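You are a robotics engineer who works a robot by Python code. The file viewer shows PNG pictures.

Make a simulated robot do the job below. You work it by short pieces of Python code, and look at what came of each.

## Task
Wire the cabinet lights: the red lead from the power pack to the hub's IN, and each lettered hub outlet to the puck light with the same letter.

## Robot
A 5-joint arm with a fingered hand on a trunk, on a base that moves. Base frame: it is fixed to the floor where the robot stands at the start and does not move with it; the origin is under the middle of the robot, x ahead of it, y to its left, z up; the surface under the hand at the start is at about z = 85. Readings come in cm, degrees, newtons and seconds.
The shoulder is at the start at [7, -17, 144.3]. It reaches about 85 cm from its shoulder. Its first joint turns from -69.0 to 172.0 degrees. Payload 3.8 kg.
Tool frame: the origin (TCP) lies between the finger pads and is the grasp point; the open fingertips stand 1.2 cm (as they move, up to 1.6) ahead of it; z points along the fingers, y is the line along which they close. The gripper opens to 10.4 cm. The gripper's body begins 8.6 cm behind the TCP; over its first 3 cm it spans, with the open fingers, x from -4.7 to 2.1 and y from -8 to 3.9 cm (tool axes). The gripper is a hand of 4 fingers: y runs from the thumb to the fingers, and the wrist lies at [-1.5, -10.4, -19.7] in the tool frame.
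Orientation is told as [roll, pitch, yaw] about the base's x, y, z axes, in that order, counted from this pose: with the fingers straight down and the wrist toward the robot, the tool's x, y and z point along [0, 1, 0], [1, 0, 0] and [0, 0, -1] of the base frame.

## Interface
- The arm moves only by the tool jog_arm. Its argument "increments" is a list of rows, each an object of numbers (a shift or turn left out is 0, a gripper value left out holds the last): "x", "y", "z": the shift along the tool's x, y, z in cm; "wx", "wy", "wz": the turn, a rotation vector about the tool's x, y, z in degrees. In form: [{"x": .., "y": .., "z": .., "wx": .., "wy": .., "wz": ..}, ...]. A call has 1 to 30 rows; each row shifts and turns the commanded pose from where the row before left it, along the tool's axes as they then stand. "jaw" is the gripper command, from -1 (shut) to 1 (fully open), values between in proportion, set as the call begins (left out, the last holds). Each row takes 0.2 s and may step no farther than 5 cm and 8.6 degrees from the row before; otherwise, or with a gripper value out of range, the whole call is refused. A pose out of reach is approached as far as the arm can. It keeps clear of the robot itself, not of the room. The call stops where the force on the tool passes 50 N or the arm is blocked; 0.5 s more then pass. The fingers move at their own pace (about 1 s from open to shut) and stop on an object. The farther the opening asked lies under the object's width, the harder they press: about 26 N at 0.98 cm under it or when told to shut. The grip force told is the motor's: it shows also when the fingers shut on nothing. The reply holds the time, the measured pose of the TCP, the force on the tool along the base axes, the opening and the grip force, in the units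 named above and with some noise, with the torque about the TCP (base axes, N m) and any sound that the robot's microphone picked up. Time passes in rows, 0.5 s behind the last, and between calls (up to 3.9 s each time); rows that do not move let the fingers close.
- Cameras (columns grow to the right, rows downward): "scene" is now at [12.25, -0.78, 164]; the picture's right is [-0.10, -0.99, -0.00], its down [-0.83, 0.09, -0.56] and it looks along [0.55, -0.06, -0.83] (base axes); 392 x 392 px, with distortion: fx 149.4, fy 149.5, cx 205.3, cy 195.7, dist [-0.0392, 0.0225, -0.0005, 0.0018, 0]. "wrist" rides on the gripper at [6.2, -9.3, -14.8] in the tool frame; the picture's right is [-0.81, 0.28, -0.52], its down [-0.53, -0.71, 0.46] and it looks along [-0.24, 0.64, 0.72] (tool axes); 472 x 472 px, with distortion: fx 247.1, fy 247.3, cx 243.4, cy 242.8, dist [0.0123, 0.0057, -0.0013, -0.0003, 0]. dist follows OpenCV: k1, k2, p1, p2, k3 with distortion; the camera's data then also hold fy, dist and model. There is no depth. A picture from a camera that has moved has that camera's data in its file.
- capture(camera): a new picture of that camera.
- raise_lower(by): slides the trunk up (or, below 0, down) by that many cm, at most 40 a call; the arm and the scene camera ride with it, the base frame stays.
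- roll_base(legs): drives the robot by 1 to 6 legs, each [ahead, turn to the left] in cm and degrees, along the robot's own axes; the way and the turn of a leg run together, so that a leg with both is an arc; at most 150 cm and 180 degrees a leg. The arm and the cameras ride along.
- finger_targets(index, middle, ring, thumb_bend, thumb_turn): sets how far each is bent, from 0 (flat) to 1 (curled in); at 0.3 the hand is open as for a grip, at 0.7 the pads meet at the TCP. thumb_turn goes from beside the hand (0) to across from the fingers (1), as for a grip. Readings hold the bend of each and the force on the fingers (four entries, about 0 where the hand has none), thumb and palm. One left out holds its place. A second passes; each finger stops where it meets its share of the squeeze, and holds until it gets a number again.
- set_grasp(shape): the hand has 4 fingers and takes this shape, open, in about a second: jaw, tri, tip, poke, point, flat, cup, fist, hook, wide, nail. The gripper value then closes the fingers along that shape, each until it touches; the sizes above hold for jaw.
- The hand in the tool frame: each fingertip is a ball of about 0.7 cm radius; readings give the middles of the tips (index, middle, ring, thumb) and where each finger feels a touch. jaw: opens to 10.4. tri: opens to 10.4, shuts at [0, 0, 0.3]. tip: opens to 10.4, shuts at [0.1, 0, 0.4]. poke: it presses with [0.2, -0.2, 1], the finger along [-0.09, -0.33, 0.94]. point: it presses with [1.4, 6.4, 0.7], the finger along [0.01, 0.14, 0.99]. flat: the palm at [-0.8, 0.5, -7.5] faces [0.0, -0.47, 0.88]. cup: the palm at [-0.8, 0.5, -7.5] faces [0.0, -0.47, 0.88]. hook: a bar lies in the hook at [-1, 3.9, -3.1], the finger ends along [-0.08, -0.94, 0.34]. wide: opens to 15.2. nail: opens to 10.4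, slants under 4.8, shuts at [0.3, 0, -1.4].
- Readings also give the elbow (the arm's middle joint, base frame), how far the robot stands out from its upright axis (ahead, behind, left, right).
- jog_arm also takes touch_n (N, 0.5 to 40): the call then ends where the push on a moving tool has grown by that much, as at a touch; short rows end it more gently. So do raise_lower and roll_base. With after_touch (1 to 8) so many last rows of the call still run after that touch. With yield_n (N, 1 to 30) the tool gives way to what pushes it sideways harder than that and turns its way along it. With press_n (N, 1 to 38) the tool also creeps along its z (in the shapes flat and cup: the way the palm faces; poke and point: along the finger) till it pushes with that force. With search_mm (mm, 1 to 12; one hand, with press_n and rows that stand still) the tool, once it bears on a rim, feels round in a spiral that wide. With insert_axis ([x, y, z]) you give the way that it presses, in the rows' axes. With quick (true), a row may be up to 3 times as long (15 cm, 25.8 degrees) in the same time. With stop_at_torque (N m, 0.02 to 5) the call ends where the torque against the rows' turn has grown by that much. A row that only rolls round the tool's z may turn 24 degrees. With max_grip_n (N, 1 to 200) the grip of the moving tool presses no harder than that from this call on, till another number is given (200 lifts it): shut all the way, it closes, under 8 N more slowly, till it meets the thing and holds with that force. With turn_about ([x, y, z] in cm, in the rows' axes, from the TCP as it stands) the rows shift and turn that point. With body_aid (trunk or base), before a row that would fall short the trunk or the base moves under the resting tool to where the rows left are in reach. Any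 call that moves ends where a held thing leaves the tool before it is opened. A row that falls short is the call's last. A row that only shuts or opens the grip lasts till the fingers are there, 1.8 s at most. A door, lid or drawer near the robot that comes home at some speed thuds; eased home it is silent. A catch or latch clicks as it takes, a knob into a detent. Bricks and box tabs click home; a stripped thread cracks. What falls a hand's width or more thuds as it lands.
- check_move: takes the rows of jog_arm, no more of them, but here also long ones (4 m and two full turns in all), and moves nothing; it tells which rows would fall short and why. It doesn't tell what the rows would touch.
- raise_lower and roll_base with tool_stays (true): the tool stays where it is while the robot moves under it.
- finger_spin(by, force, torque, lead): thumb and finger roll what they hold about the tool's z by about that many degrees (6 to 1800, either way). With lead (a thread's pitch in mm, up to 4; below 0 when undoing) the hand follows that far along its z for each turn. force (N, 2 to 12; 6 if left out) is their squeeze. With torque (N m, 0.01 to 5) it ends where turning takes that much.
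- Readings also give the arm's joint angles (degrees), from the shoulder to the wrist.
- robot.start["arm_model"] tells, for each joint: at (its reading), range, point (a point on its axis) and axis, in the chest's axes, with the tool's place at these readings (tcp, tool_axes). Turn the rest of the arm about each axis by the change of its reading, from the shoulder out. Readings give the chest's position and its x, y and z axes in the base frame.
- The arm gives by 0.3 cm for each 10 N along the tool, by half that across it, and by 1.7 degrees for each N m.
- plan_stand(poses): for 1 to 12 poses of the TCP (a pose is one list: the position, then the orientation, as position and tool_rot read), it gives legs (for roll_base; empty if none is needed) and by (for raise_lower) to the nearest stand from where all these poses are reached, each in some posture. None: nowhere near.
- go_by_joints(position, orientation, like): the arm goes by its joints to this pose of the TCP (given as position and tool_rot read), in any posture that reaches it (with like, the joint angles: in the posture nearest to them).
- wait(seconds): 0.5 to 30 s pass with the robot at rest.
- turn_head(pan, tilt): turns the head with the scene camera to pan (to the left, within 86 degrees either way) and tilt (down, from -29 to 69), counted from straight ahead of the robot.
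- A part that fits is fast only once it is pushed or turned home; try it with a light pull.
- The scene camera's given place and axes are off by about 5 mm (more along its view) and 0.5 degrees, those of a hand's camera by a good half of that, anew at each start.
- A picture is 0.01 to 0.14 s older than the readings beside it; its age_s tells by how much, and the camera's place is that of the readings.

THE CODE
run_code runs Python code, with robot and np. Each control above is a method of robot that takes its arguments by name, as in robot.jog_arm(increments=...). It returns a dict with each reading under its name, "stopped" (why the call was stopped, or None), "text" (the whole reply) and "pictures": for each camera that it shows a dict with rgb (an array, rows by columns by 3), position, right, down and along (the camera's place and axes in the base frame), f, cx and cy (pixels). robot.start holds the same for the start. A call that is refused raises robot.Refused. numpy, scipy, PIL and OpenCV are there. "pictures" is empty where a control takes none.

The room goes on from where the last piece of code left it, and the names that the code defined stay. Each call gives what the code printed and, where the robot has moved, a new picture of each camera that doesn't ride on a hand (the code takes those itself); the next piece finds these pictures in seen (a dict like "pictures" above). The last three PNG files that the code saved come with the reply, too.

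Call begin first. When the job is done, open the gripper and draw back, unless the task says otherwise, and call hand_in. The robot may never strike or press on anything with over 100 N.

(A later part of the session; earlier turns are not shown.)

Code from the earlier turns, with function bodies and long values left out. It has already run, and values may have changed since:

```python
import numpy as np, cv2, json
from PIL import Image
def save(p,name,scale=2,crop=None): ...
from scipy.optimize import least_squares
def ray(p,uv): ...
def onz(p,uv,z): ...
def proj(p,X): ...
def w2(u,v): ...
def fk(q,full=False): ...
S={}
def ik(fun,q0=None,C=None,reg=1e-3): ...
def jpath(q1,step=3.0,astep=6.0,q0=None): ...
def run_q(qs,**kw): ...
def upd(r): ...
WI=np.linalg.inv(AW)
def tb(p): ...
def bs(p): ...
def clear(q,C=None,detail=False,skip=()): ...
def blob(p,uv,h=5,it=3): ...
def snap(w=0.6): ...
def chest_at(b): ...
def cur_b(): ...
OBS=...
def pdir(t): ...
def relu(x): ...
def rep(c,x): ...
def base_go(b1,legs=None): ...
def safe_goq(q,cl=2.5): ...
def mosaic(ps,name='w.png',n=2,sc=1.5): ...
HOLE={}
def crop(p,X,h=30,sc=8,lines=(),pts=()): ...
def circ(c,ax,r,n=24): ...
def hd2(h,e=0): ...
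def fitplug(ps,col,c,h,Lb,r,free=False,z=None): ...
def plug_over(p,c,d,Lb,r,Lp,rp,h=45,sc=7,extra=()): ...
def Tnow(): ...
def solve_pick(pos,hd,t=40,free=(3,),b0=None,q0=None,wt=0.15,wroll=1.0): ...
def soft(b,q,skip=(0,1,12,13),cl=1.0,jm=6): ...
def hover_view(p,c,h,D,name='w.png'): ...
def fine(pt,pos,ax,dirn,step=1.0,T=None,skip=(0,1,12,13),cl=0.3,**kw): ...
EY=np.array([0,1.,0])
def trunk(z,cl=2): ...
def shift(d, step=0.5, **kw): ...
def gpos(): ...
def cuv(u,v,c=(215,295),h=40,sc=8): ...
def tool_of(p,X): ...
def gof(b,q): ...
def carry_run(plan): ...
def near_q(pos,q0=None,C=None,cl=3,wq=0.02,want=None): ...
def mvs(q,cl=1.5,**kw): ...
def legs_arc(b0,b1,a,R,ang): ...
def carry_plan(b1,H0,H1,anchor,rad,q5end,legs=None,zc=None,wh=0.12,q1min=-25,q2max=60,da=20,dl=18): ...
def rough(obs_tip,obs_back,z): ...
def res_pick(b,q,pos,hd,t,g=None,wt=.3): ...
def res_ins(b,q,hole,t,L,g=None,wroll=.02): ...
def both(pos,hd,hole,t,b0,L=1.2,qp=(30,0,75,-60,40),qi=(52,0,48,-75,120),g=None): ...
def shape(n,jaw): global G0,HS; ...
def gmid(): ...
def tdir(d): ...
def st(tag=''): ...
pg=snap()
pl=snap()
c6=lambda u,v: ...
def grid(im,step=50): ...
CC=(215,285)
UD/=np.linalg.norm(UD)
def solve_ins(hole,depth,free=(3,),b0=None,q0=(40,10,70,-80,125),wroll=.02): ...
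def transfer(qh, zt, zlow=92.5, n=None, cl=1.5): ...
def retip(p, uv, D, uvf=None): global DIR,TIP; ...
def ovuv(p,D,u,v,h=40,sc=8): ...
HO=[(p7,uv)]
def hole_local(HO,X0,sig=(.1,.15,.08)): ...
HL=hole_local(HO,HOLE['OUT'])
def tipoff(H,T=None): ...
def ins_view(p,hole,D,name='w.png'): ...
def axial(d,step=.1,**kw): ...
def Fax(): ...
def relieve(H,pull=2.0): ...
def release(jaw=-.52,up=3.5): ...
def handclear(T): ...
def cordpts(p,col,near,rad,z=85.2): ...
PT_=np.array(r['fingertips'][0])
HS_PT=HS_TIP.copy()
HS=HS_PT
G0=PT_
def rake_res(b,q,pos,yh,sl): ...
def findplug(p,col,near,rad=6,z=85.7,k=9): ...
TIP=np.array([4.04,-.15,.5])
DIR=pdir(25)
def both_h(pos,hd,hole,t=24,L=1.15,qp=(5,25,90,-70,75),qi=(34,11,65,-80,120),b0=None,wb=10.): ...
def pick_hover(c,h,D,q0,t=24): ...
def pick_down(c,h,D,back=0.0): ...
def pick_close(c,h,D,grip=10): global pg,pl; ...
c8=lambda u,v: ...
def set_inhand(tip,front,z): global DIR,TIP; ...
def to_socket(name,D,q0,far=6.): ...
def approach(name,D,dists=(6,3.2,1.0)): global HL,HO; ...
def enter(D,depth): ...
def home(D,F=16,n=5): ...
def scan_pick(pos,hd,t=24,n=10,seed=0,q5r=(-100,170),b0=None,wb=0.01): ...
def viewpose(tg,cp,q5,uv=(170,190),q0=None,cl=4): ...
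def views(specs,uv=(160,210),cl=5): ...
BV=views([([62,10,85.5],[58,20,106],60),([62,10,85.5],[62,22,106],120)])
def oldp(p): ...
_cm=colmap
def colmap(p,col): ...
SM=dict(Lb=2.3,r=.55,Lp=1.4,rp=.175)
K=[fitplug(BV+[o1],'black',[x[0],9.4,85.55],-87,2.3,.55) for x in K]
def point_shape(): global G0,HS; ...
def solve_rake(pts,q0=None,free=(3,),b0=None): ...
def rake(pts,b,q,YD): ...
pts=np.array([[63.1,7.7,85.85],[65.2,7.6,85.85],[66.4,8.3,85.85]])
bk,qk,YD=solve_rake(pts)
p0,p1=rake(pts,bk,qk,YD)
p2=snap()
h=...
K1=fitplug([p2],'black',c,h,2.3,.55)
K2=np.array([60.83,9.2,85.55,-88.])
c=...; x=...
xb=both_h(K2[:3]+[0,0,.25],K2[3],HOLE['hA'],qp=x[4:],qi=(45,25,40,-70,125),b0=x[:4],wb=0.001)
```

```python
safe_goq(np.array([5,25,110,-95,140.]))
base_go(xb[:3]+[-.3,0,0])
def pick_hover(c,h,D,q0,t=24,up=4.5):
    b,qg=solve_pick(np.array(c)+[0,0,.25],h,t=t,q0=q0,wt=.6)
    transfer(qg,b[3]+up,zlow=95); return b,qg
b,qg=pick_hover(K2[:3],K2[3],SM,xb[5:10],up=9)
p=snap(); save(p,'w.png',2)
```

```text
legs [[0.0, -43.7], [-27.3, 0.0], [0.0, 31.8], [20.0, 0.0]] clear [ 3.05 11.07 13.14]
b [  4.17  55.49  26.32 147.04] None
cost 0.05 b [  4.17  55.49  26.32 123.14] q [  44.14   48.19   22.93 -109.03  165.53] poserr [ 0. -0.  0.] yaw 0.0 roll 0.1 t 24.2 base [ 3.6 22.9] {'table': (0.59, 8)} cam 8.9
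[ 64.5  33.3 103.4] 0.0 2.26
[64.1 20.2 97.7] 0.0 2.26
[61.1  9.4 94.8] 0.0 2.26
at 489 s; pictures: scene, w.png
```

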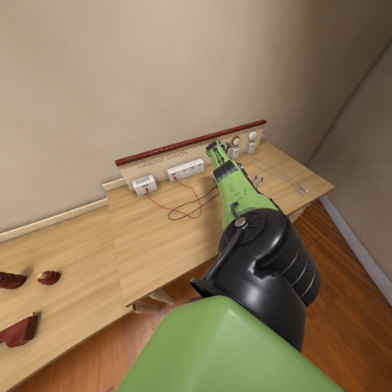

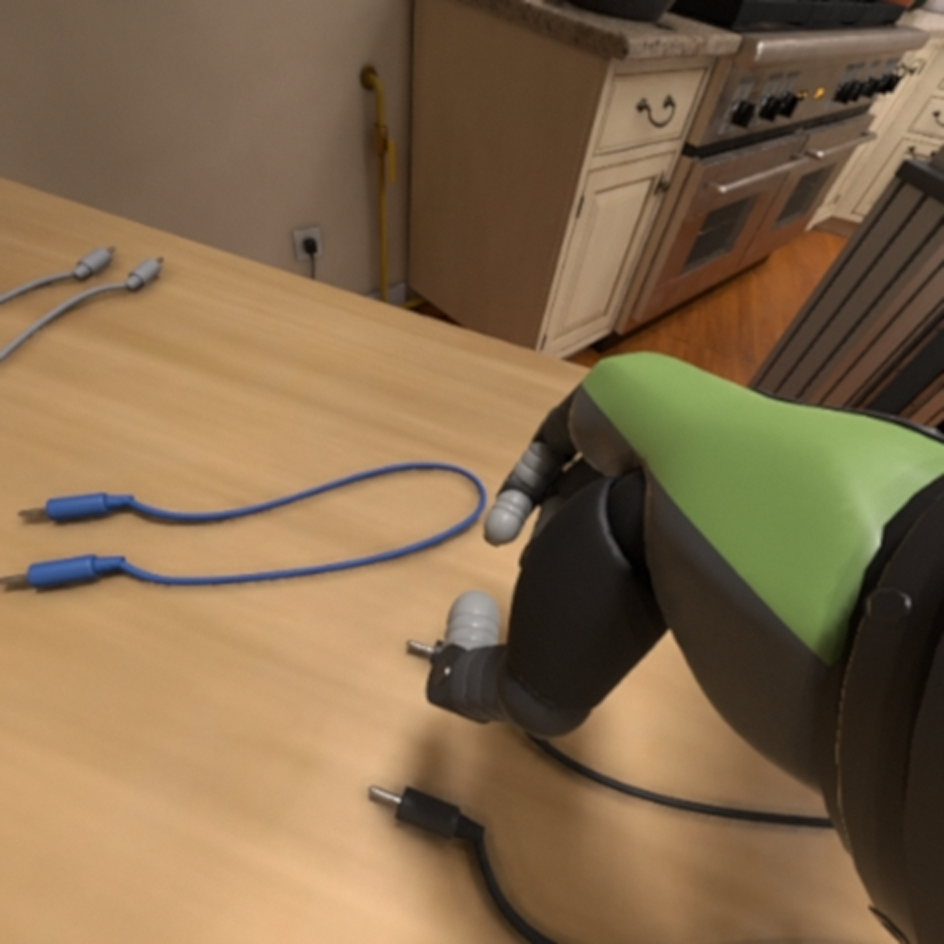

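```python
def colmap(p,col):
    if col in('black','grey'):
        I=p['rgb'].astype(float); return np.clip(1.08-(I[...,0]-I[...,2])/72,0,1)
    return _cm(p,col)
x=fitplug([p,p2],'black',K1[:3],K1[3],2.3,.55,True); print(x); K1=fitplug([p,p2],'black',K1[:3],K1[3],2.3,.55); print(K1, onz(p,w2(370,792),85.55),onz(p,w2(408,646),85.55))
im=plug_over(p,K1[:3],hd2(K1[3]),2.3,.55,1.4,.175,35,9); Image.fromarray(im).save('s.png')
trunk(b[3]+1.8,1.0)
p=pick_down(K2[:3],K2[3],SM)
```

```text
[ 67.14  10.28  85.26 -89.37   2.77   0.63]
[ 67.11  10.24  85.55 -88.2    2.3    0.58] [67.3   7.89 85.55] [61.27  6.86 85.55]
fine err [ 0.02  0.03 -0.03] ang 0.22 F [0.25 1.14 1.  ] cz 124.77
Traceback (most recent call last):
  File "code93", line 9, in <module>
    p=pick_down(K2[:3],K2[3],SM)
  File "code79", line 15, in pick_down
    fine(g,tgt+[0,0,1.7],EY,ydir(h),step=.8); fine(g,tgt+[0,0,0.85],EY,ydir(h),step=.4,touch_n=2)
                                              ~~~~^^^^^^^^^^^^^^^^^^^^^^^^^^^^^^^^^^^^^^^^^^^^^^^
  File "code39", line 13, in fine
    d=d0+(dirn-d0)*s; q,e=ikt(pt,p0+(pos-p0)*s,ax,d/np.linalg.norm(d),qs[-1],E); assert e<0.03,('ik',e,q)
                                                                                        ^^^^^^
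AssertionError: ('ik', np.float64(0.05696366421011243), array([  44.71,   48.08,   20.1 , -106.44,  165.35]))
at 491 s; pictures: scene, s.png
```

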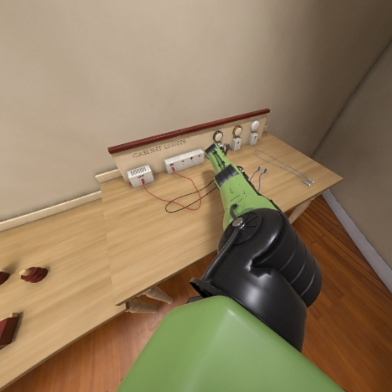

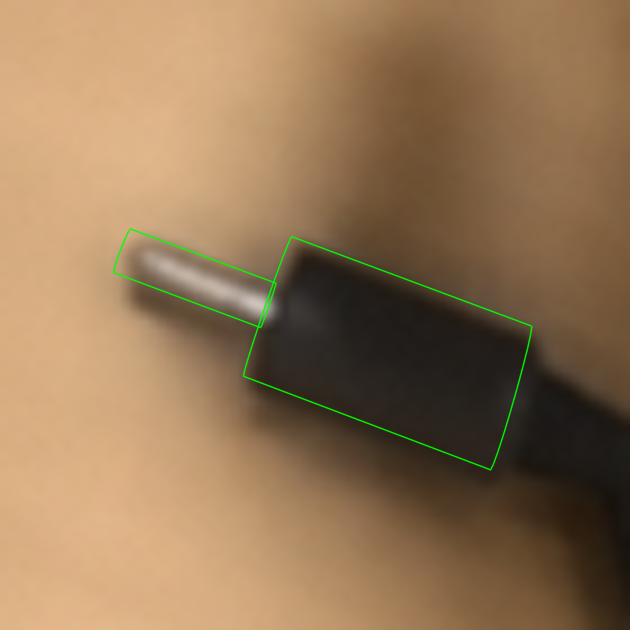

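```python
def ikt(pt,pos,ax,dirn,q0=None,E=None):
    E=np.eye(4) if E is None else E; dirn=np.array(dirn,float)
    def f(T):
        T=E@WI@T; return np.r_[3*((T@np.r_[pt,1])[:3]-pos),20*(T[:3,:3]@ax-dirn)]
    q,e=ik(f,q0,reg=0.01); v=f(S['C']@fk(q))
    return q,max(np.linalg.norm(v[:3])/3,np.linalg.norm(v[3:])/20*57*0.015)
print(gpos()-K2[:3]); upd(robot.raise_lower(by=-0.9,touch_n=2)); print(gpos()-K2[:3],S['q'])
p=snap(); hover_view(p,K2[:3],K2[3],SM); print(p['T'][:3,:3].T@hd2(K2[3]),p['T'][2,1])
```

```text
[-0.02 -0.06  1.71]
[-0.03 -0.05  0.75] [  40.3   47.8   27.4 -110.2  168.1]
[0.89 0.   0.46] 0.001970836094689
at 493 s; pictures: scene, w.png
```

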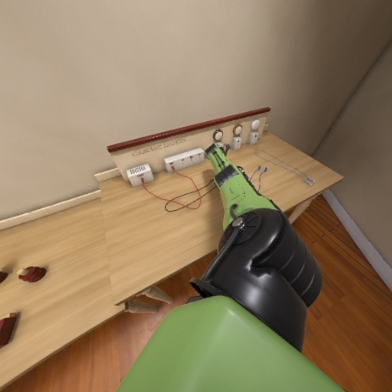

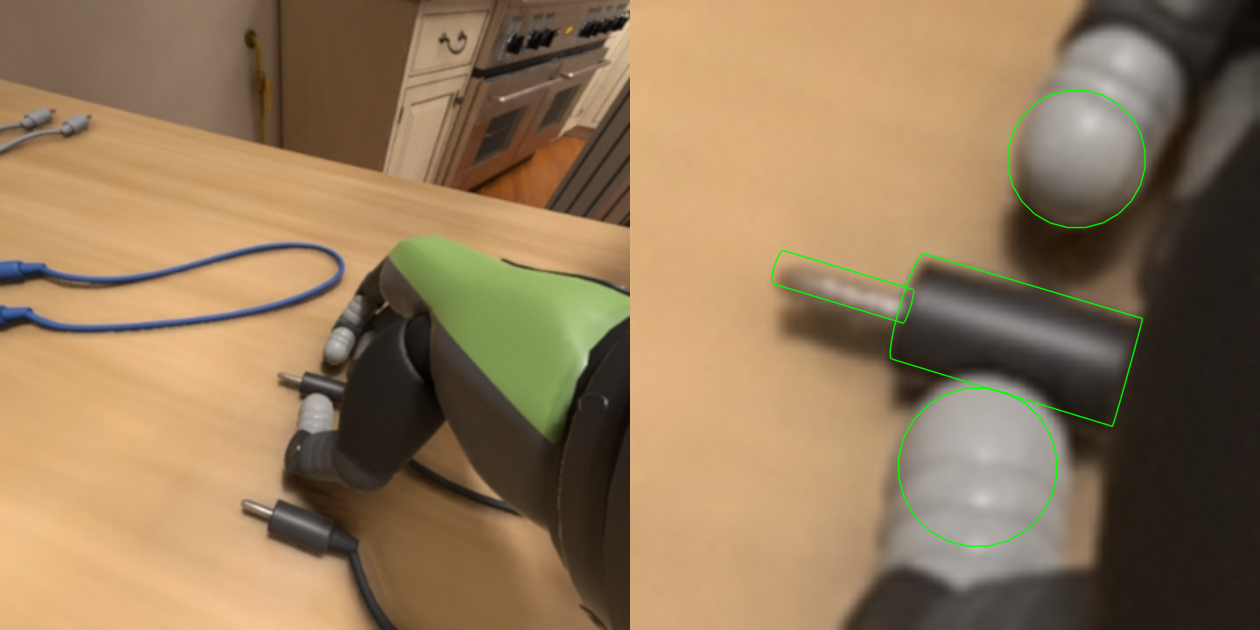

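```python
SM['Lp']=1.3
def pick_close(c,h,D,grip=10,F=3):
    global pg,pl
    for i in range(3):
        r=upd(robot.raise_lower(by=-0.4,touch_n=1.5))
        if r['stopped'] or sum(r['finger forces'])>0.8: break
    st('touch')
    r=upd(robot.jog_arm(increments=[{},{},{}],press_n=F,insert_axis=tdir([0,0,-1])))
    r=upd(robot.jog_arm(increments=[{},{},{},{}],jaw=-1,max_grip_n=5,press_n=F,insert_axis=tdir([0,0,-1]))); st('shut'); print((Tnow()@np.r_[gmid(),1])[:3]-c)
    pg=snap(); upd(robot.raise_lower(by=1.5,touch_n=20))
    upd(robot.jog_arm(increments=[{},{}],jaw=-1,max_grip_n=grip)); pl=snap(); st('lifted')
    mosaic([crop(x,CC,30,10) for x in (pg,pl)],'w.png',2,1)
CC=(225,285)
pick_close(K2[:3],K2[3],SM)
pl2=snap(20); st()
mosaic([crop(x,CC,30,10) for x in (pg,pl,pl2)],'w.png',3,1)
```

```text
>> stopped: the force on the tool changed by as much as was asked; the commanded pose is now the measured one
touch t 494.6 open 2.22 ff [0.7, 0.1, 0.0, 0.0, 0.1, 0.1] touch [[-0.25, 2.1, -0.79], None, None, None] tips [0.33, 1.79, -1.44] [0.29, -1.85, -1.48] F [0.59 0.08 1.  ]
shut t 496.7 open 0.9 ff [5.6, 0.0, 0.1, 0.0, 3.9, 0.1] touch [[0.09, 0.81, -1.17], None, None, [0.16, -0.68, -1.48]] tips [0.37, 1.02, -1.42] [0.35, -1.29, -1.58] F [-0.04 -0.11  2.21]
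[ 0.08 -0.05  0.3 ]
lifted t 499.9 open 0.72 ff [3.7, 0.0, 0.0, 0.0, 3.6, 0.0] touch [[0.19, 0.35, -1.3], None, None, [0.37, -0.7, -1.4]] tips [0.34, 0.95, -1.42] [0.29, -1.29, -1.55] F [0.68 0.05 0.22]
 t 519.9 open 0.72 ff [3.7, 0.0, 0.1, 0.0, 3.7, 0.0] touch [[0.28, 0.29, -1.24], None, None, [0.28, -0.67, -1.44]] tips [0.34, 0.95, -1.42] [0.29, -1.29, -1.55] F [-0.06  0.02 -0.12]
at 520 s; pictures: scene, w.png
```

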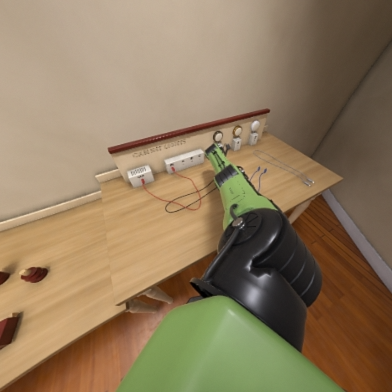

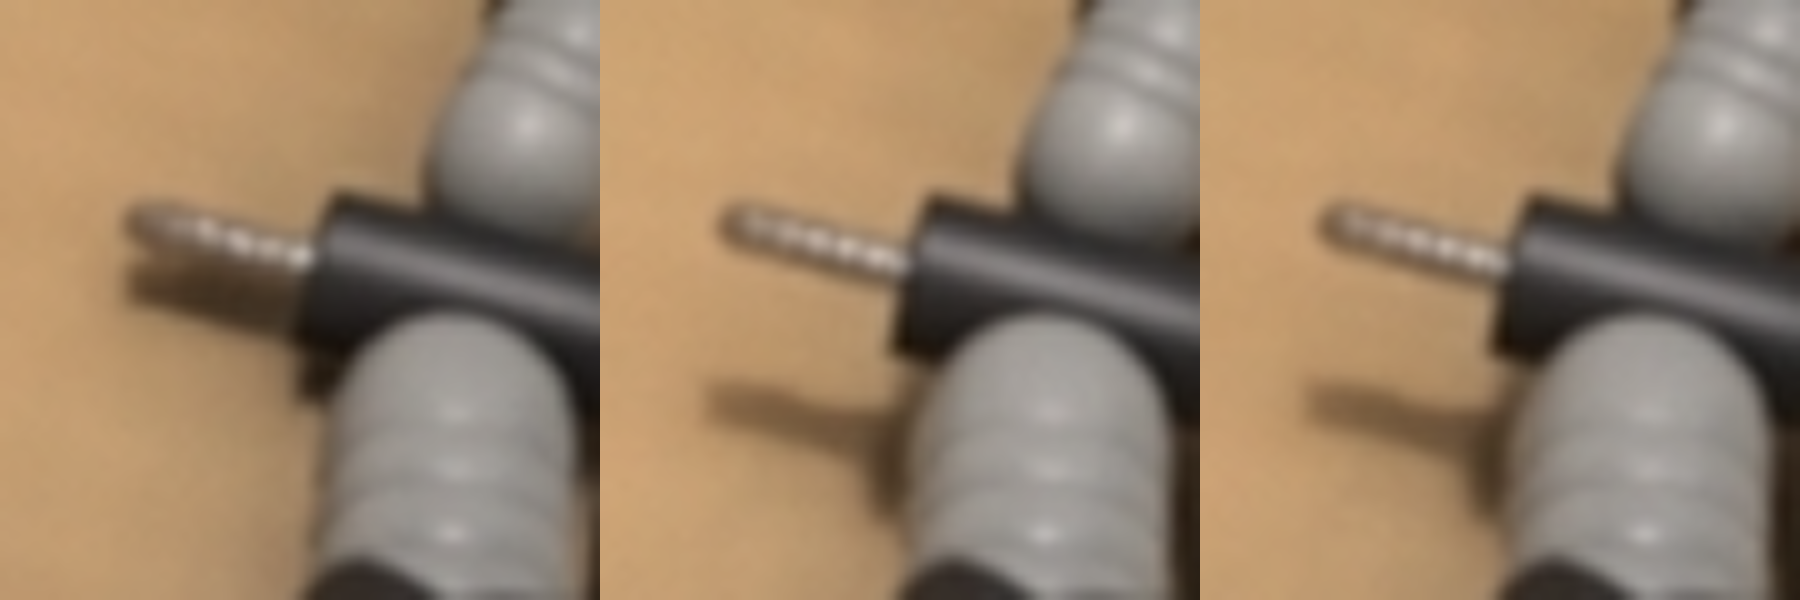

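```python
c8=lambda u,v: cuv(u,v,CC,30,10)
set_inhand((126,218),(319,268),85.55)
def to_socket(name,D,q0,far=6.,n=None,zlow=92.5):
    H=HOLE[name]; bi,qi=solve_ins(H,D['Lp'],q0=q0)
    qh,e=ik(lambda T:np.r_[(WI@T@np.r_[TIP,1])[:3]-H+far*UD-[0,0,2.5],20*((WI@T)[:3,:3]@DIR-UD)],qi,chest_at(bi)); assert e<.3,(e,qh)
    if gpos()[2]<90.5: trunk(min(148.3,cur_b()[3]+91.5-gpos()[2]))
    transfer(qh,bi[3],n=n,zlow=zlow)
to_socket('hA',SM,xb[10:],n=4); p=approach('hA',SM,(5.5,3,1.0))
```

```text
tip [ 2.37 -0.17 -0.03] front [ 1.13 -0.11 -0.68] len 1.40 dir [ 0.89 -0.04  0.46]
cost 0.30 b [  4.5   55.66  26.34 128.54] q [ 46.77  33.29  35.43 -67.37 110.39] roll -19 base [ 3.2 22.6] {'table': (2.95, 8), 'rail': (2.61, 20), 'hub': (0.5, 13), 'plugIN': (2.95, 13)}
[65.6 14.2 92.1] 3.7 0.72
[69.5 19.7 92.2] 3.8 0.72
[73.5 25.2 92.2] 3.6 0.72
[77.4 30.7 91.8] 3.8 0.69
fine err [-0.13  0.05  0.07] ang 0.12 F [-0.21  0.07 -0.8 ] cz 128.67
5.5 [-1.29  1.13] [-5.62  0.1   0.12]
fine err [-0.01  0.07 -0.1 ] ang 0.46 F [-0.26  0.47  0.3 ] cz 128.67
3 [-0.68  2.11] [-3.05  0.08 -0.1 ]
fine err [ 0.07 -0.08 -0.09] ang 0.44 F [ 0.3   0.04 -0.1 ] cz 128.67
1.0 [-1.46  2.07] [-0.87 -0.06 -0.05]
hole [85.97 30.82 88.95] [ 0.03  0.14 -0.  ] [ 0.12  0.85 -0.72 -0.63  0.77 -0.42  0.25  0.94 -0.02]
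 t 534.2 open 0.69 ff [3.8, 0.1, 0.0, 0.0, 3.5, 0.0] touch [[0.27, 0.44, -1.33], None, None, [0.17, -0.68, -1.38]] tips [0.34, 0.95, -1.42] [0.29, -1.29, -1.55] F [ 0.01  0.49 -0.12]
at 534 s; pictures: scene, w.png
```

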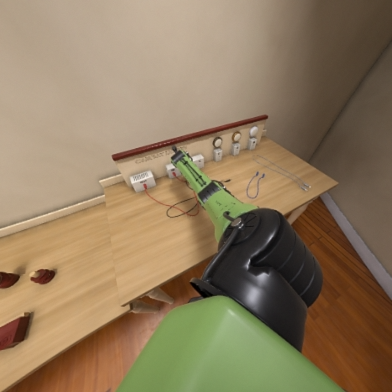

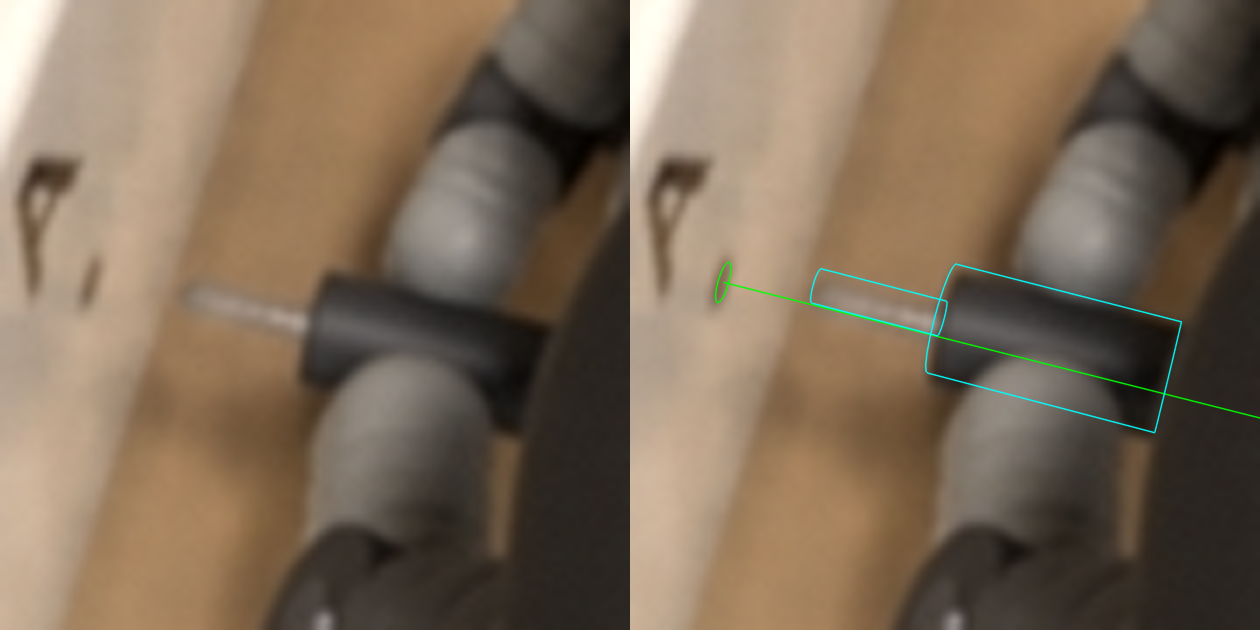

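```python
SM['Lp']=1.4
iv=lambda u,v: cuv(u,v,S['ctr'],45,7)
retip(p,iv(183,294),SM,iv(314,326))
def line_up(D,dist=0.5,n=2):
    global HL
    for i in range(n):
        fine(TIP,HL-dist*UD,DIR,UD,step=.3); p=snap(); uv=blob(p,proj(p,HL),4)
        # hole as seen in this picture, at the depth it is believed to have
        o,d=ray(p,uv); Hs=o+d*((HL-o)@d); off=tipoff(Hs,p['T']); print('seen',uv-proj(p,HL),'tip-hole',off)
        HO.append((p,uv)); 
        if np.hypot(off[1],off[2])<0.06: break
    ins_view(p,HL,D); return p,off
p,off=line_up(SM)
```

```text
tip moved [-0.02 -0.08  0.04] len 1.35 dir [ 0.88 -0.05  0.47]
fine err [-0.14  0.06 -0.02] ang 0.26 F [-0.33  0.96 -0.4 ] cz 128.67
seen [ 1.35 -0.34] tip-hole [-0.61  0.11 -0.03]
fine err [ 0.08 -0.18  0.02] ang 0.16 F [-0.27  1.28  0.3 ] cz 128.67
seen [1.07 0.8 ] tip-hole [-0.31 -0.07  0.04]
at 537 s; pictures: scene, w.png
```

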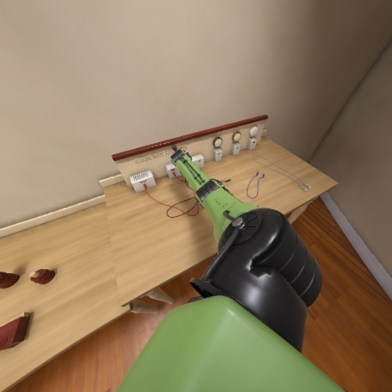

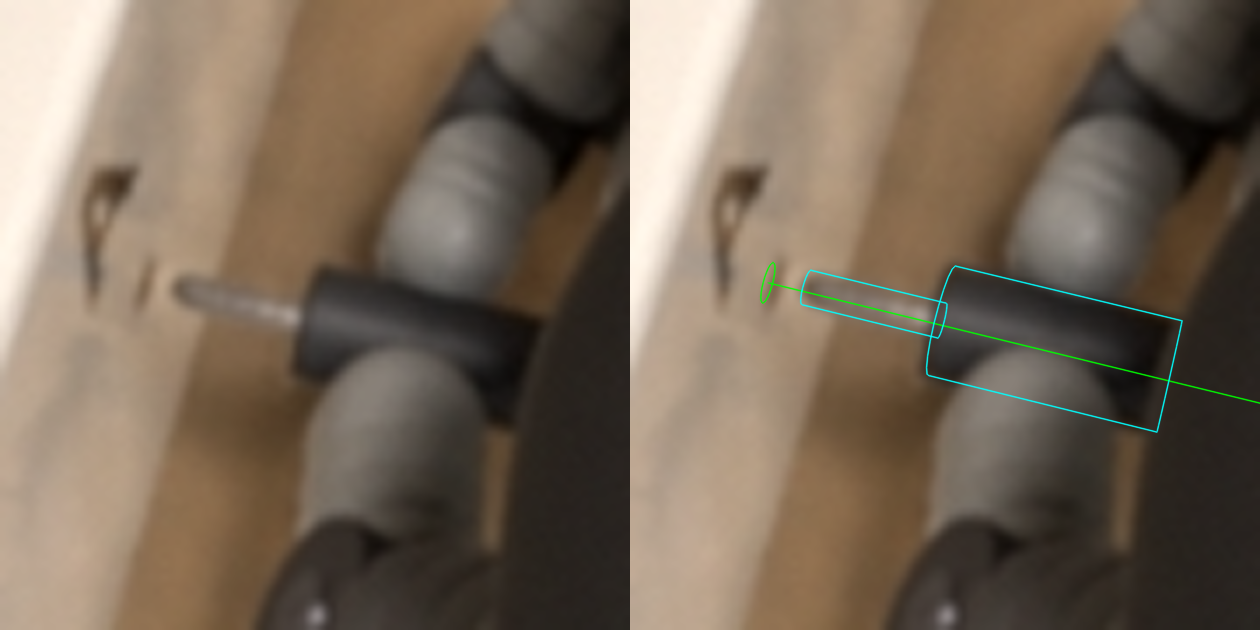

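```python
def nudge(d,step=.1,**kw):
    T=Tnow(); return fine(TIP,(T@np.r_[TIP,1])[:3]+d,DIR,T[:3,:3]@DIR,step=step,T=T,cl=0.0,**kw)
def feel(off,D,depth=0.6):
    upd(robot.jog_arm(increments=[{}],jaw=-1,max_grip_n=14))
    T=Tnow(); t0=(T@np.r_[TIP,1])[:3]; E=T@np.linalg.inv(WI@S['C']@fk(S['q'])); d0=T[:3,:3]@DIR; qs=[S['q']]
    lat=-np.array([0,off[1],off[2]])
    for s in np.r_[0.05,np.arange(.15,depth-off[0]+.05,.1)]:
        qs.append(ikt(TIP,t0+lat+s*UD,DIR,d0,qs[-1],E)[0])
    r=run_q(qs,touch_n=2.0); p=snap(); st(); print('advance',tipoff(t0,p['T'])+off); ins_view(p,HL,D); return p
p=feel(off,SM)
```

```text
>> stopped in row 10: the force on the tool changed by as much as was asked; the commanded pose now lies on the row's line, as far along as the tool got
STOPPED stopped in row 10: the force on the tool changed by as much as was asked; the commanded pose now lies on the row's line, as far along as the tool got
 t 540.3 open 0.51 ff [6.3, 0.0, 0.0, 0.0, 5.9, 0.1] touch [[0.25, 0.45, -1.24], None, None, [0.29, -0.78, -1.27]] tips [0.46, 0.81, -1.27] [0.29, -1.29, -1.55] F [-1.04 -0.31 -0.02]
advance [ 0.41 -0.07  0.07]
at 540 s; pictures: scene, w.png
```

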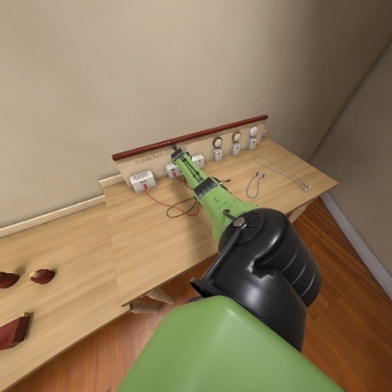

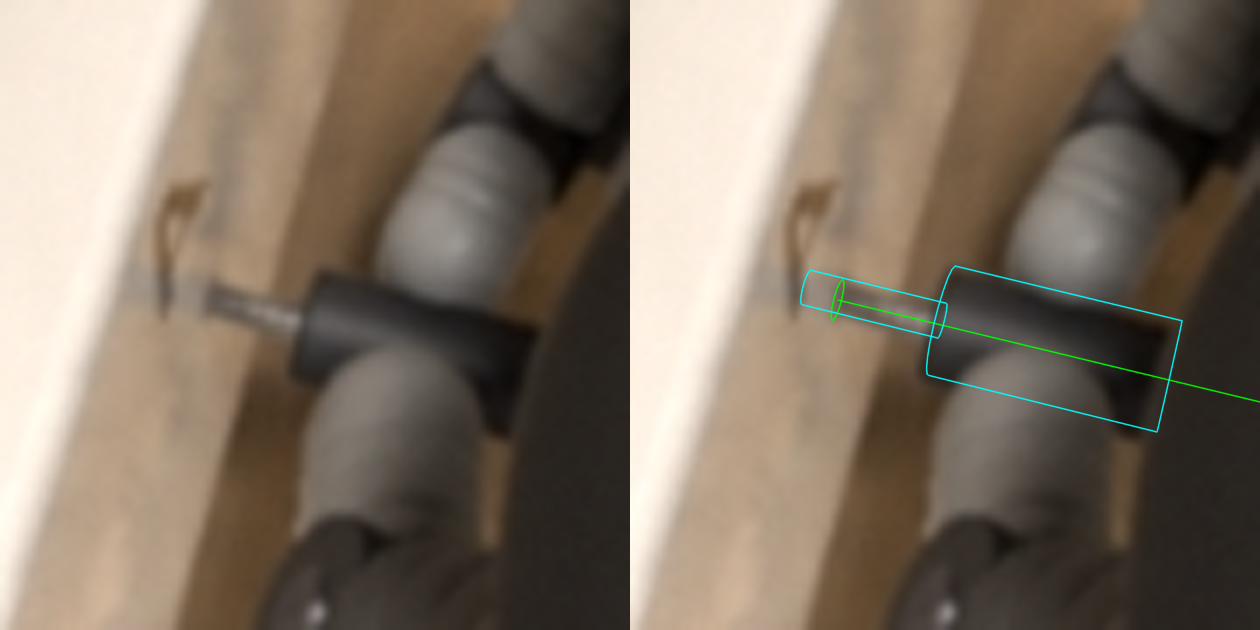

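```python
upd(robot.jog_arm(increments=[{}],jaw=-1,max_grip_n=200)); st()
print(home(SM,F=11))
```

```text
t 541.0 open 0.51 ff [10.7, 0.0, 0.0, 0.0, 10.1, 0.0] touch [[0.62, 0.38, -1.03], None, None, [0.48, -0.79, -1.1]] tips [0.49, 0.83, -1.29] [0.35, -1.33, -1.47] F [-1.61  0.07 -0.48]
  >> out of reach, approached as far as the arm can: row 3 (row 3: the arm is stretched; short by 0.0 cm and 0.0 degrees)
 t 542.1 open 0.42 ff [17.8, 0.0, 0.1, 0.0, 18.2, 0.0] touch [[0.43, 0.41, -0.93], None, None, [0.52, -0.65, -1.06]] tips [0.38, 0.74, -1.34] [0.31, -1.13, -1.52] F [-2.45 -0.12 -0.67]
tip [0.67 0.07 0.15]
  >> out of reach, approached as far as the arm can: row 1 (row 1: the arm is stretched; short by 0.0 cm and 0.0 degrees)
 t 542.8 open 0.38 ff [15.7, 0.0, 0.0, 0.0, 13.5, 0.0] touch [[0.75, 0.41, -0.78], None, None, [0.66, -0.69, -0.92]] tips [0.61, 1.0, -1.19] [0.4, -1.2, -1.48] F [-4.29 -1.89 -1.  ]
tip [ 0.58 -0.06  0.05]
  >> out of reach, approached as far as the arm can: row 1 (row 1: the arm is stretched; short by 0.0 cm and 0.0 degrees)
 t 543.5 open 0.4 ff [14.6, 0.0, 0.1, 0.0, 14.4, 0.1] touch [[0.5, 0.48, -0.89], None, None, [0.58, -0.76, -0.99]] tips [0.44, 0.84, -1.34] [0.3, -1.2, -1.46] F [-2.85  0.22 -1.7 ]
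tip [ 0.67 -0.05  0.2 ]
  >> out of reach, approached as far as the arm can: row 1 (row 1: the arm is stretched; short by 0.0 cm and 0.0 degrees)
 t 544.0 open 0.42 ff [21.3, 0.0, 0.1, 0.0, 23.8, 0.1] touch [[0.4, 0.37, -0.89], None, None, [0.35, -0.85, -0.95]] tips [0.44, 0.84, -1.34] [0.3, -1.2, -1.46] F [-2.46  1.79 -1.1 ]
tip [ 0.71 -0.01  0.26]
  >> out of reach, approached as far as the arm can: row 1 (row 1: the arm is stretched; short by 0.0 cm and 0.0 degrees)
 t 544.4 open 0.39 ff [21.4, 0.0, 0.0, 0.1, 24.2, 0.1] touch [[0.37, 0.4, -0.94], None, None, [0.4, -0.82, -0.91]] tips [0.44, 0.84, -1.34] [0.3, -1.2, -1.46] F [-1.07  2.68 -0.5 ]
tip [ 0.73 -0.06  0.22]
False
at 545 s; pictures: scene, w.png
```

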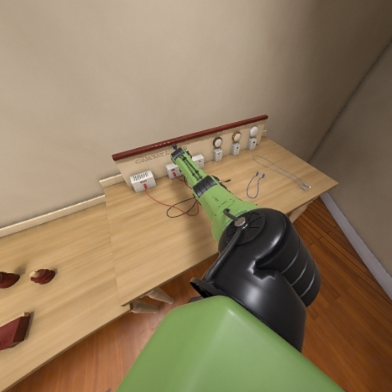

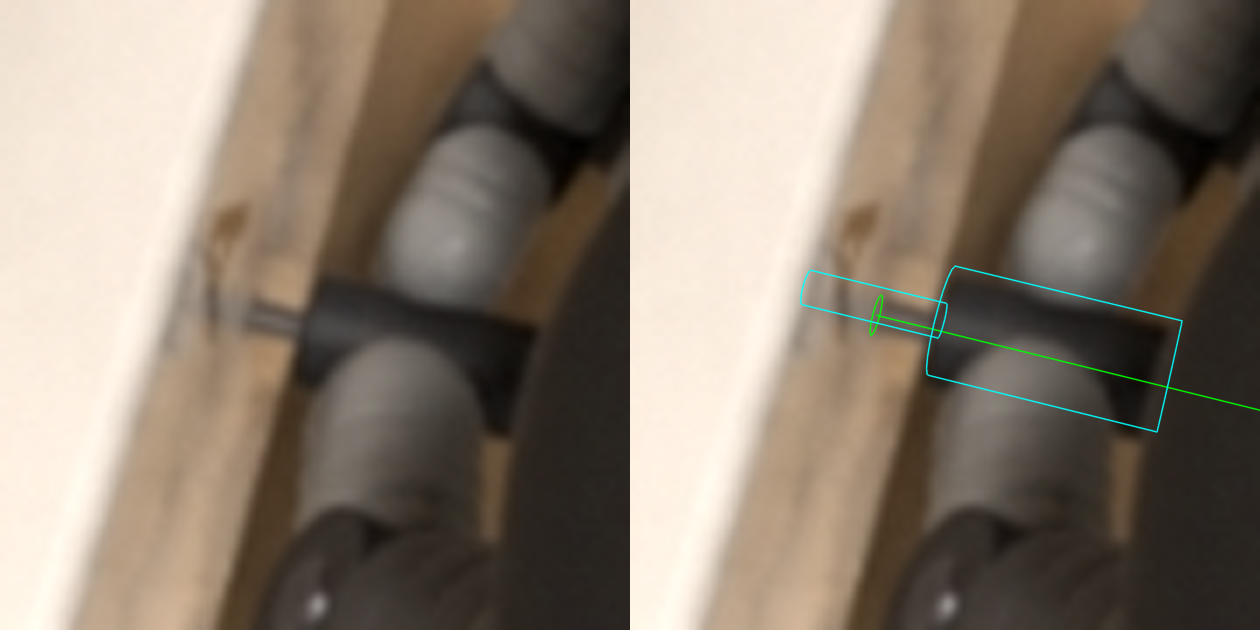

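```python
def push_home(D,Fmax=12,step=0.2,n=12):
    heard=False
    for i in range(n):
        F=tb(S['r'].get('mean force',S['r']['ft_force'])); f=-F@UD
        if f>Fmax or (heard and f>Fmax*0.6): break
        lat=np.clip((F-(F@UD)*UD)*0.012,-.04,.04)*(np.abs(F)>1.2)
        T=Tnow(); t0=(T@np.r_[TIP,1])[:3]; E=T@np.linalg.inv(WI@S['C']@fk(S['q'])); d0=T[:3,:3]@DIR; qs=[S['q']]
        for s in (.5,1): qs.append(ikt(TIP,t0+s*(step*UD+lat),DIR,d0,qs[-1],E)[0])
        r=run_q(qs+[qs[-1]]*3); heard=heard or 'snap' in r['text'] or 'click' in r['text']
        print('tip',tipoff(HL),'F',tb(r.get('mean force',r['ft_force'])),'open',r['opening'],r['finger forces'][0],[x for x in r.get('touch',[]) if x])
        if r['stopped'] or r['finger forces'][0]<2 or tipoff(HL)[0]>D['Lp']+0.5: break
    p=snap(); ins_view(p,HL,D); return heard
print(push_home(SM))
```

```text
tip [ 0.81 -0.15  0.22] F [-4.98  3.11 -0.72] open 0.39 21.5 [[0.39, 0.37, -0.96], [0.52, -0.77, -0.93]]
tip [ 0.87 -0.08  0.25] F [-7.87  2.07 -1.31] open 0.39 22.2 [[0.46, 0.39, -0.87], [0.56, -0.78, -0.82]]
tip [ 1.09 -0.08  0.12] F [-10.19   2.78  -0.46] open 0.39 23.0 [[0.42, 0.4, -0.88], [0.54, -0.84, -0.82]]
  >> heard: snap
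tip [ 1.36 -0.13  0.1 ] F [-7.71  2.17 -1.22] open 0.39 23.0 [[0.39, 0.47, -0.98], [0.52, -0.72, -1.01]]
True
at 550 s; pictures: scene, w.png
```

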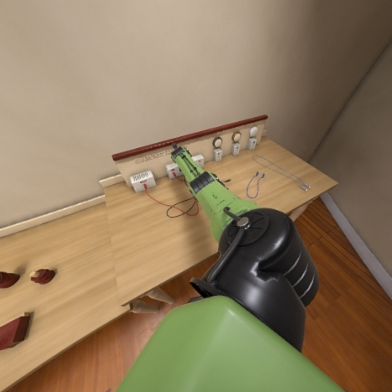

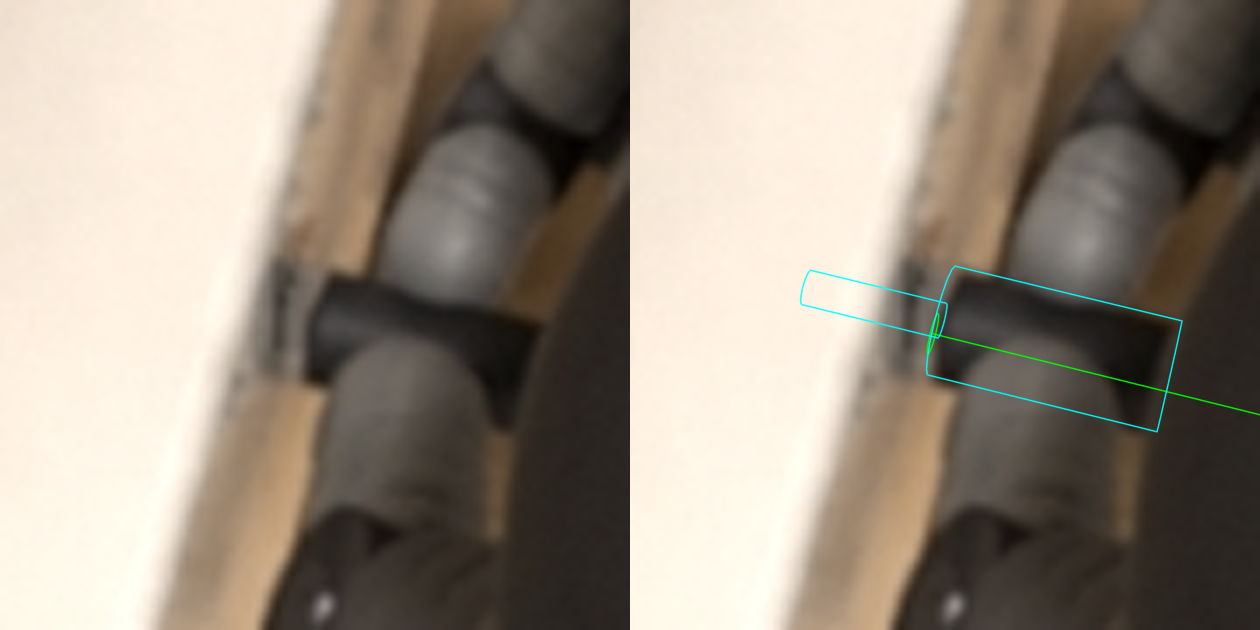

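```python
print(push_home(SM,Fmax=12.5,step=0.12,n=6))
```

```text
tip [ 1.48 -0.07  0.16] F [-8.55  1.38 -0.84] open 0.4 23.4 [[0.4, 0.41, -0.99], [0.49, -0.66, -0.98]]
tip [ 1.43 -0.04  0.23] F [-11.5    0.89  -0.86] open 0.39 24.6 [[0.33, 0.41, -0.94], [0.44, -0.78, -0.96]]
tip [ 1.5  -0.07  0.13] F [-14.54   2.16   0.25] open 0.4 24.8 [[0.27, 0.36, -0.9], [0.44, -0.67, -0.96]]
False
at 554 s; pictures: scene, w.png
```

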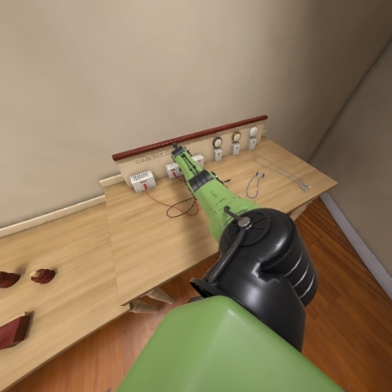

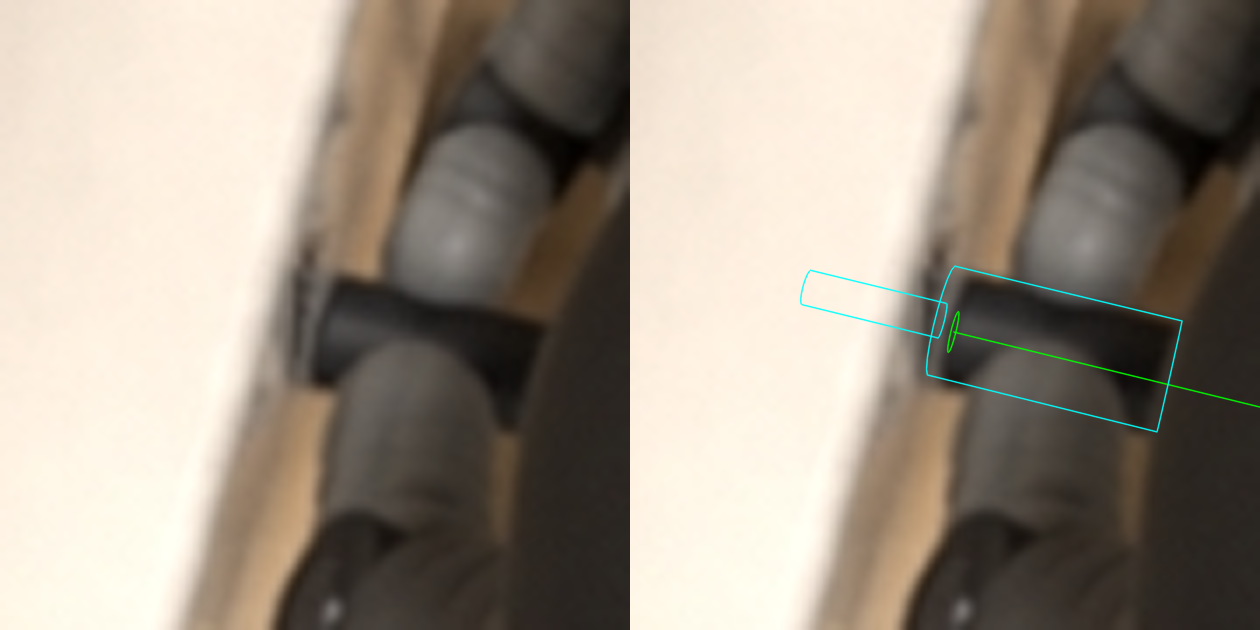

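```python
def axial(d,step=.1):
    T=Tnow(); t0=(T@np.r_[TIP,1])[:3]; E=T@np.linalg.inv(WI@S['C']@fk(S['q'])); d0=T[:3,:3]@DIR; qs=[S['q']]
    for s in (.5,1): qs.append(ikt(TIP,t0+s*d*UD,DIR,d0,qs[-1],E)[0])
    return run_q(qs+[qs[-1]]*3)
def relieve(H,pull=1.6):
    for i in range(9):
        f=Fax(); print('F %.1f'%f,tipoff(H),end=' | ')
        if f>pull-.6: break
        axial(-float(np.clip((pull-f)*0.028,0.05,0.3)))
    axial(0.05); print('F %.1f'%Fax(),tipoff(H))
def finish(name,D):
    relieve(HL); release(jaw=-.58)
    shift(np.array([-5,0,2.]),step=1); p=snap(); H=HOLE[name]
    OBS['plug'+name]=([H[0]-3.4,H[1]-.6,88.3],[H[0],H[1]+.6,89.6])
    mosaic([cv2.resize(p['rgb'],(640,640)),crop(p,HL-UD,32,10,[circ(HL,UD,D['r'])])],'w.png',2,1); return p
p=finish('hA',SM)
```

```text
F -14.9 [ 1.52 -0.06  0.17] | F -7.1 [ 1.52 -0.04  0.11] | F -2.1 [1.32 0.04 0.22] | F 0.5 [1.32 0.03 0.18] | F 1.7 [ 1.26 -0.05  0.11] | F 2.0 [ 1.28 -0.03  0.14]
open t 561.1 open 2.19 ff [0.0, 0.0, 0.1, 0.0, 0.0, 0.0] touch None tips [0.24, 1.78, -1.4] [0.18, -1.88, -1.44] F [ 0.55  0.29 -0.36]
fine err [0.05 0.06 0.11] ang 0.22 F [ 0.06  0.31 -1.2 ] cz 128.72
away t 563.2 open 2.18 ff [0.0, 0.0, 0.0, 0.0, 0.0, 0.1] touch None tips [0.24, 1.78, -1.4] [0.26, -1.72, -1.55] F [ 0.06  0.31 -1.2 ]
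fine err [-0.05  0.15 -0.09] ang 0.30 F [0.56 1.08 0.3 ] cz 128.72
at 566 s; pictures: scene, w.png
```

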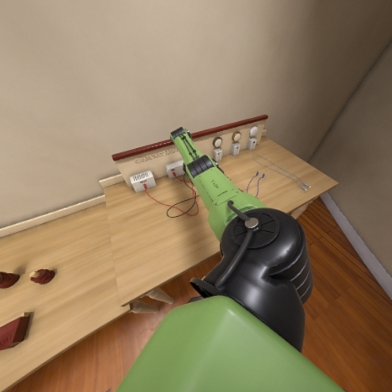

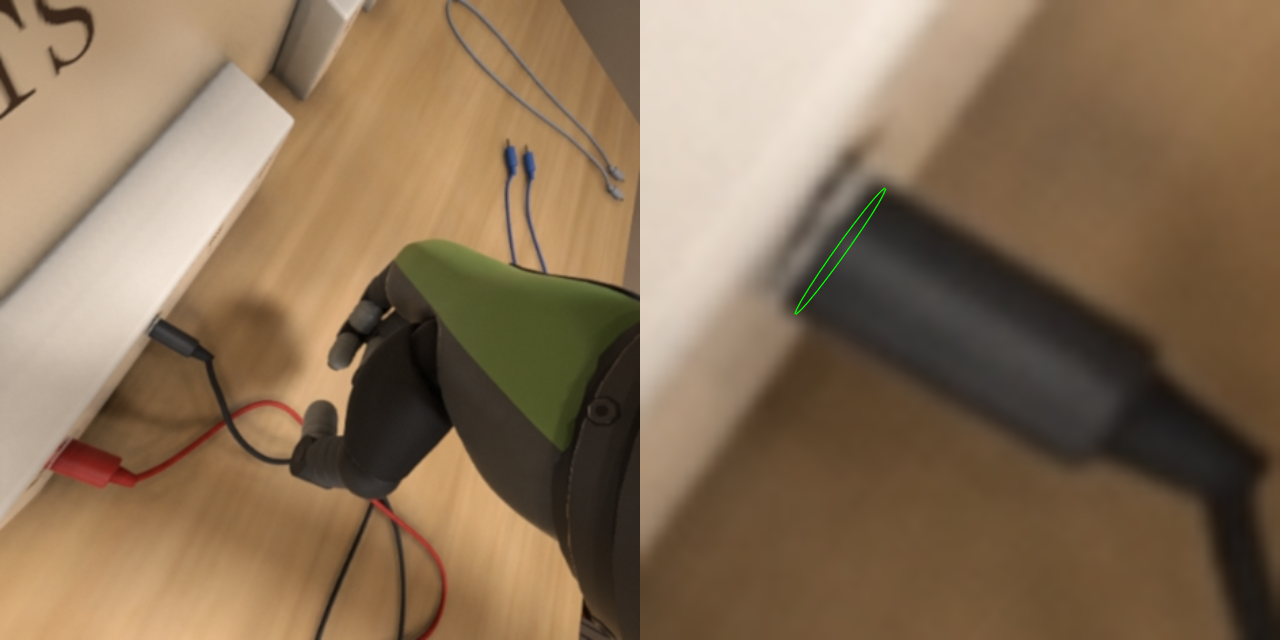

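```python
print(S['q'],{k:v for k,v in clear(S['q'],detail=True).items() if v[0]<6})
def shiftd(d,step=1.0,**kw):
    T=Tnow(); return fine(G0,(T@np.r_[G0,1])[:3]+d,pdir(25),T[:3,:3]@pdir(25),step=step,T=T,**kw)
def release(jaw=-.52,up=3.5):
    r=upd(robot.jog_arm(increments=[{},{}],jaw=jaw)); st('open')
    T=Tnow(); shiftd(-T[:3,2]*up-0.5*UD,step=.6,cl=-.3,touch_n=3); st('away')
def finish(name,D):
    relieve(HL); release(jaw=-.58)
    shiftd(np.array([-6,0,1.5])); p=snap(); H=HOLE[name]
    OBS['plug'+name]=([H[0]-3.4,H[1]-.6,88.3],[H[0],H[1]+.6,89.6])
    mosaic([cv2.resize(p['rgb'],(640,640)),crop(p,HL-UD,32,10,[circ(HL,UD,D['r'])])],'w.png',2,1); return p
shiftd(np.array([-8,0,3.])); trunk(136)
BV=views([([68,14,85.5],[55,28,108],100)],uv=(170,170),cl=8); save(BV[0],'w.png',2)
```

```text
[ 58.3  36.   28.9 -96.1  84.7] {'board': (3.62, 20), 'rail': (1.67, 20), 'plughA': (5.99, 0)}
Traceback (most recent call last):
  File "code103", line 13, in <module>
    shiftd(np.array([-8,0,3.])); trunk(136)
    ~~~~~~^^^^^^^^^^^^^^^^^^^^^
  File "code103", line 4, in shiftd
    T=Tnow(); return fine(G0,(T@np.r_[G0,1])[:3]+d,pdir(25),T[:3,:3]@pdir(25),step=step,T=T,**kw)
                     ~~~~^^^^^^^^^^^^^^^^^^^^^^^^^^^^^^^^^^^^^^^^^^^^^^^^^^^^^^^^^^^^^^^^^^^^^^^^
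  File "code39", line 13, in fine
    d=d0+(dirn-d0)*s; q,e=ikt(pt,p0+(pos-p0)*s,ax,d/np.linalg.norm(d),qs[-1],E); assert e<0.03,('ik',e,q)
                                                                                        ^^^^^^
AssertionError: ('ik', np.float64(0.10680821480438084), array([  32.27,   38.77,   75.93, -114.7 ,   85.66]))
at 566 s; pictures: none, as the robot has not moved
```

```python
q=np.array([32,36,66,-88,100.]); qs=jpath(q,step=2); print([round(clear(x),1) for x in qs],gof(cur_b(),q))
mvs(q,cl=1.5); trunk(134)
BV=views([([68,14,85.5],[55,28,108],100)],uv=(170,170),cl=8); save(BV[0],'w.png',2)
```

```text
[1.7, 2.0, 2.8, 4.0, 3.6, 3.5] [78.95 30.92 92.28]
[-21.43  52.92 107.03 -98.38 100.  ] [ 55.64  33.93 101.42] (5.59, 8.9)
at 573 s; pictures: scene, w.png
```

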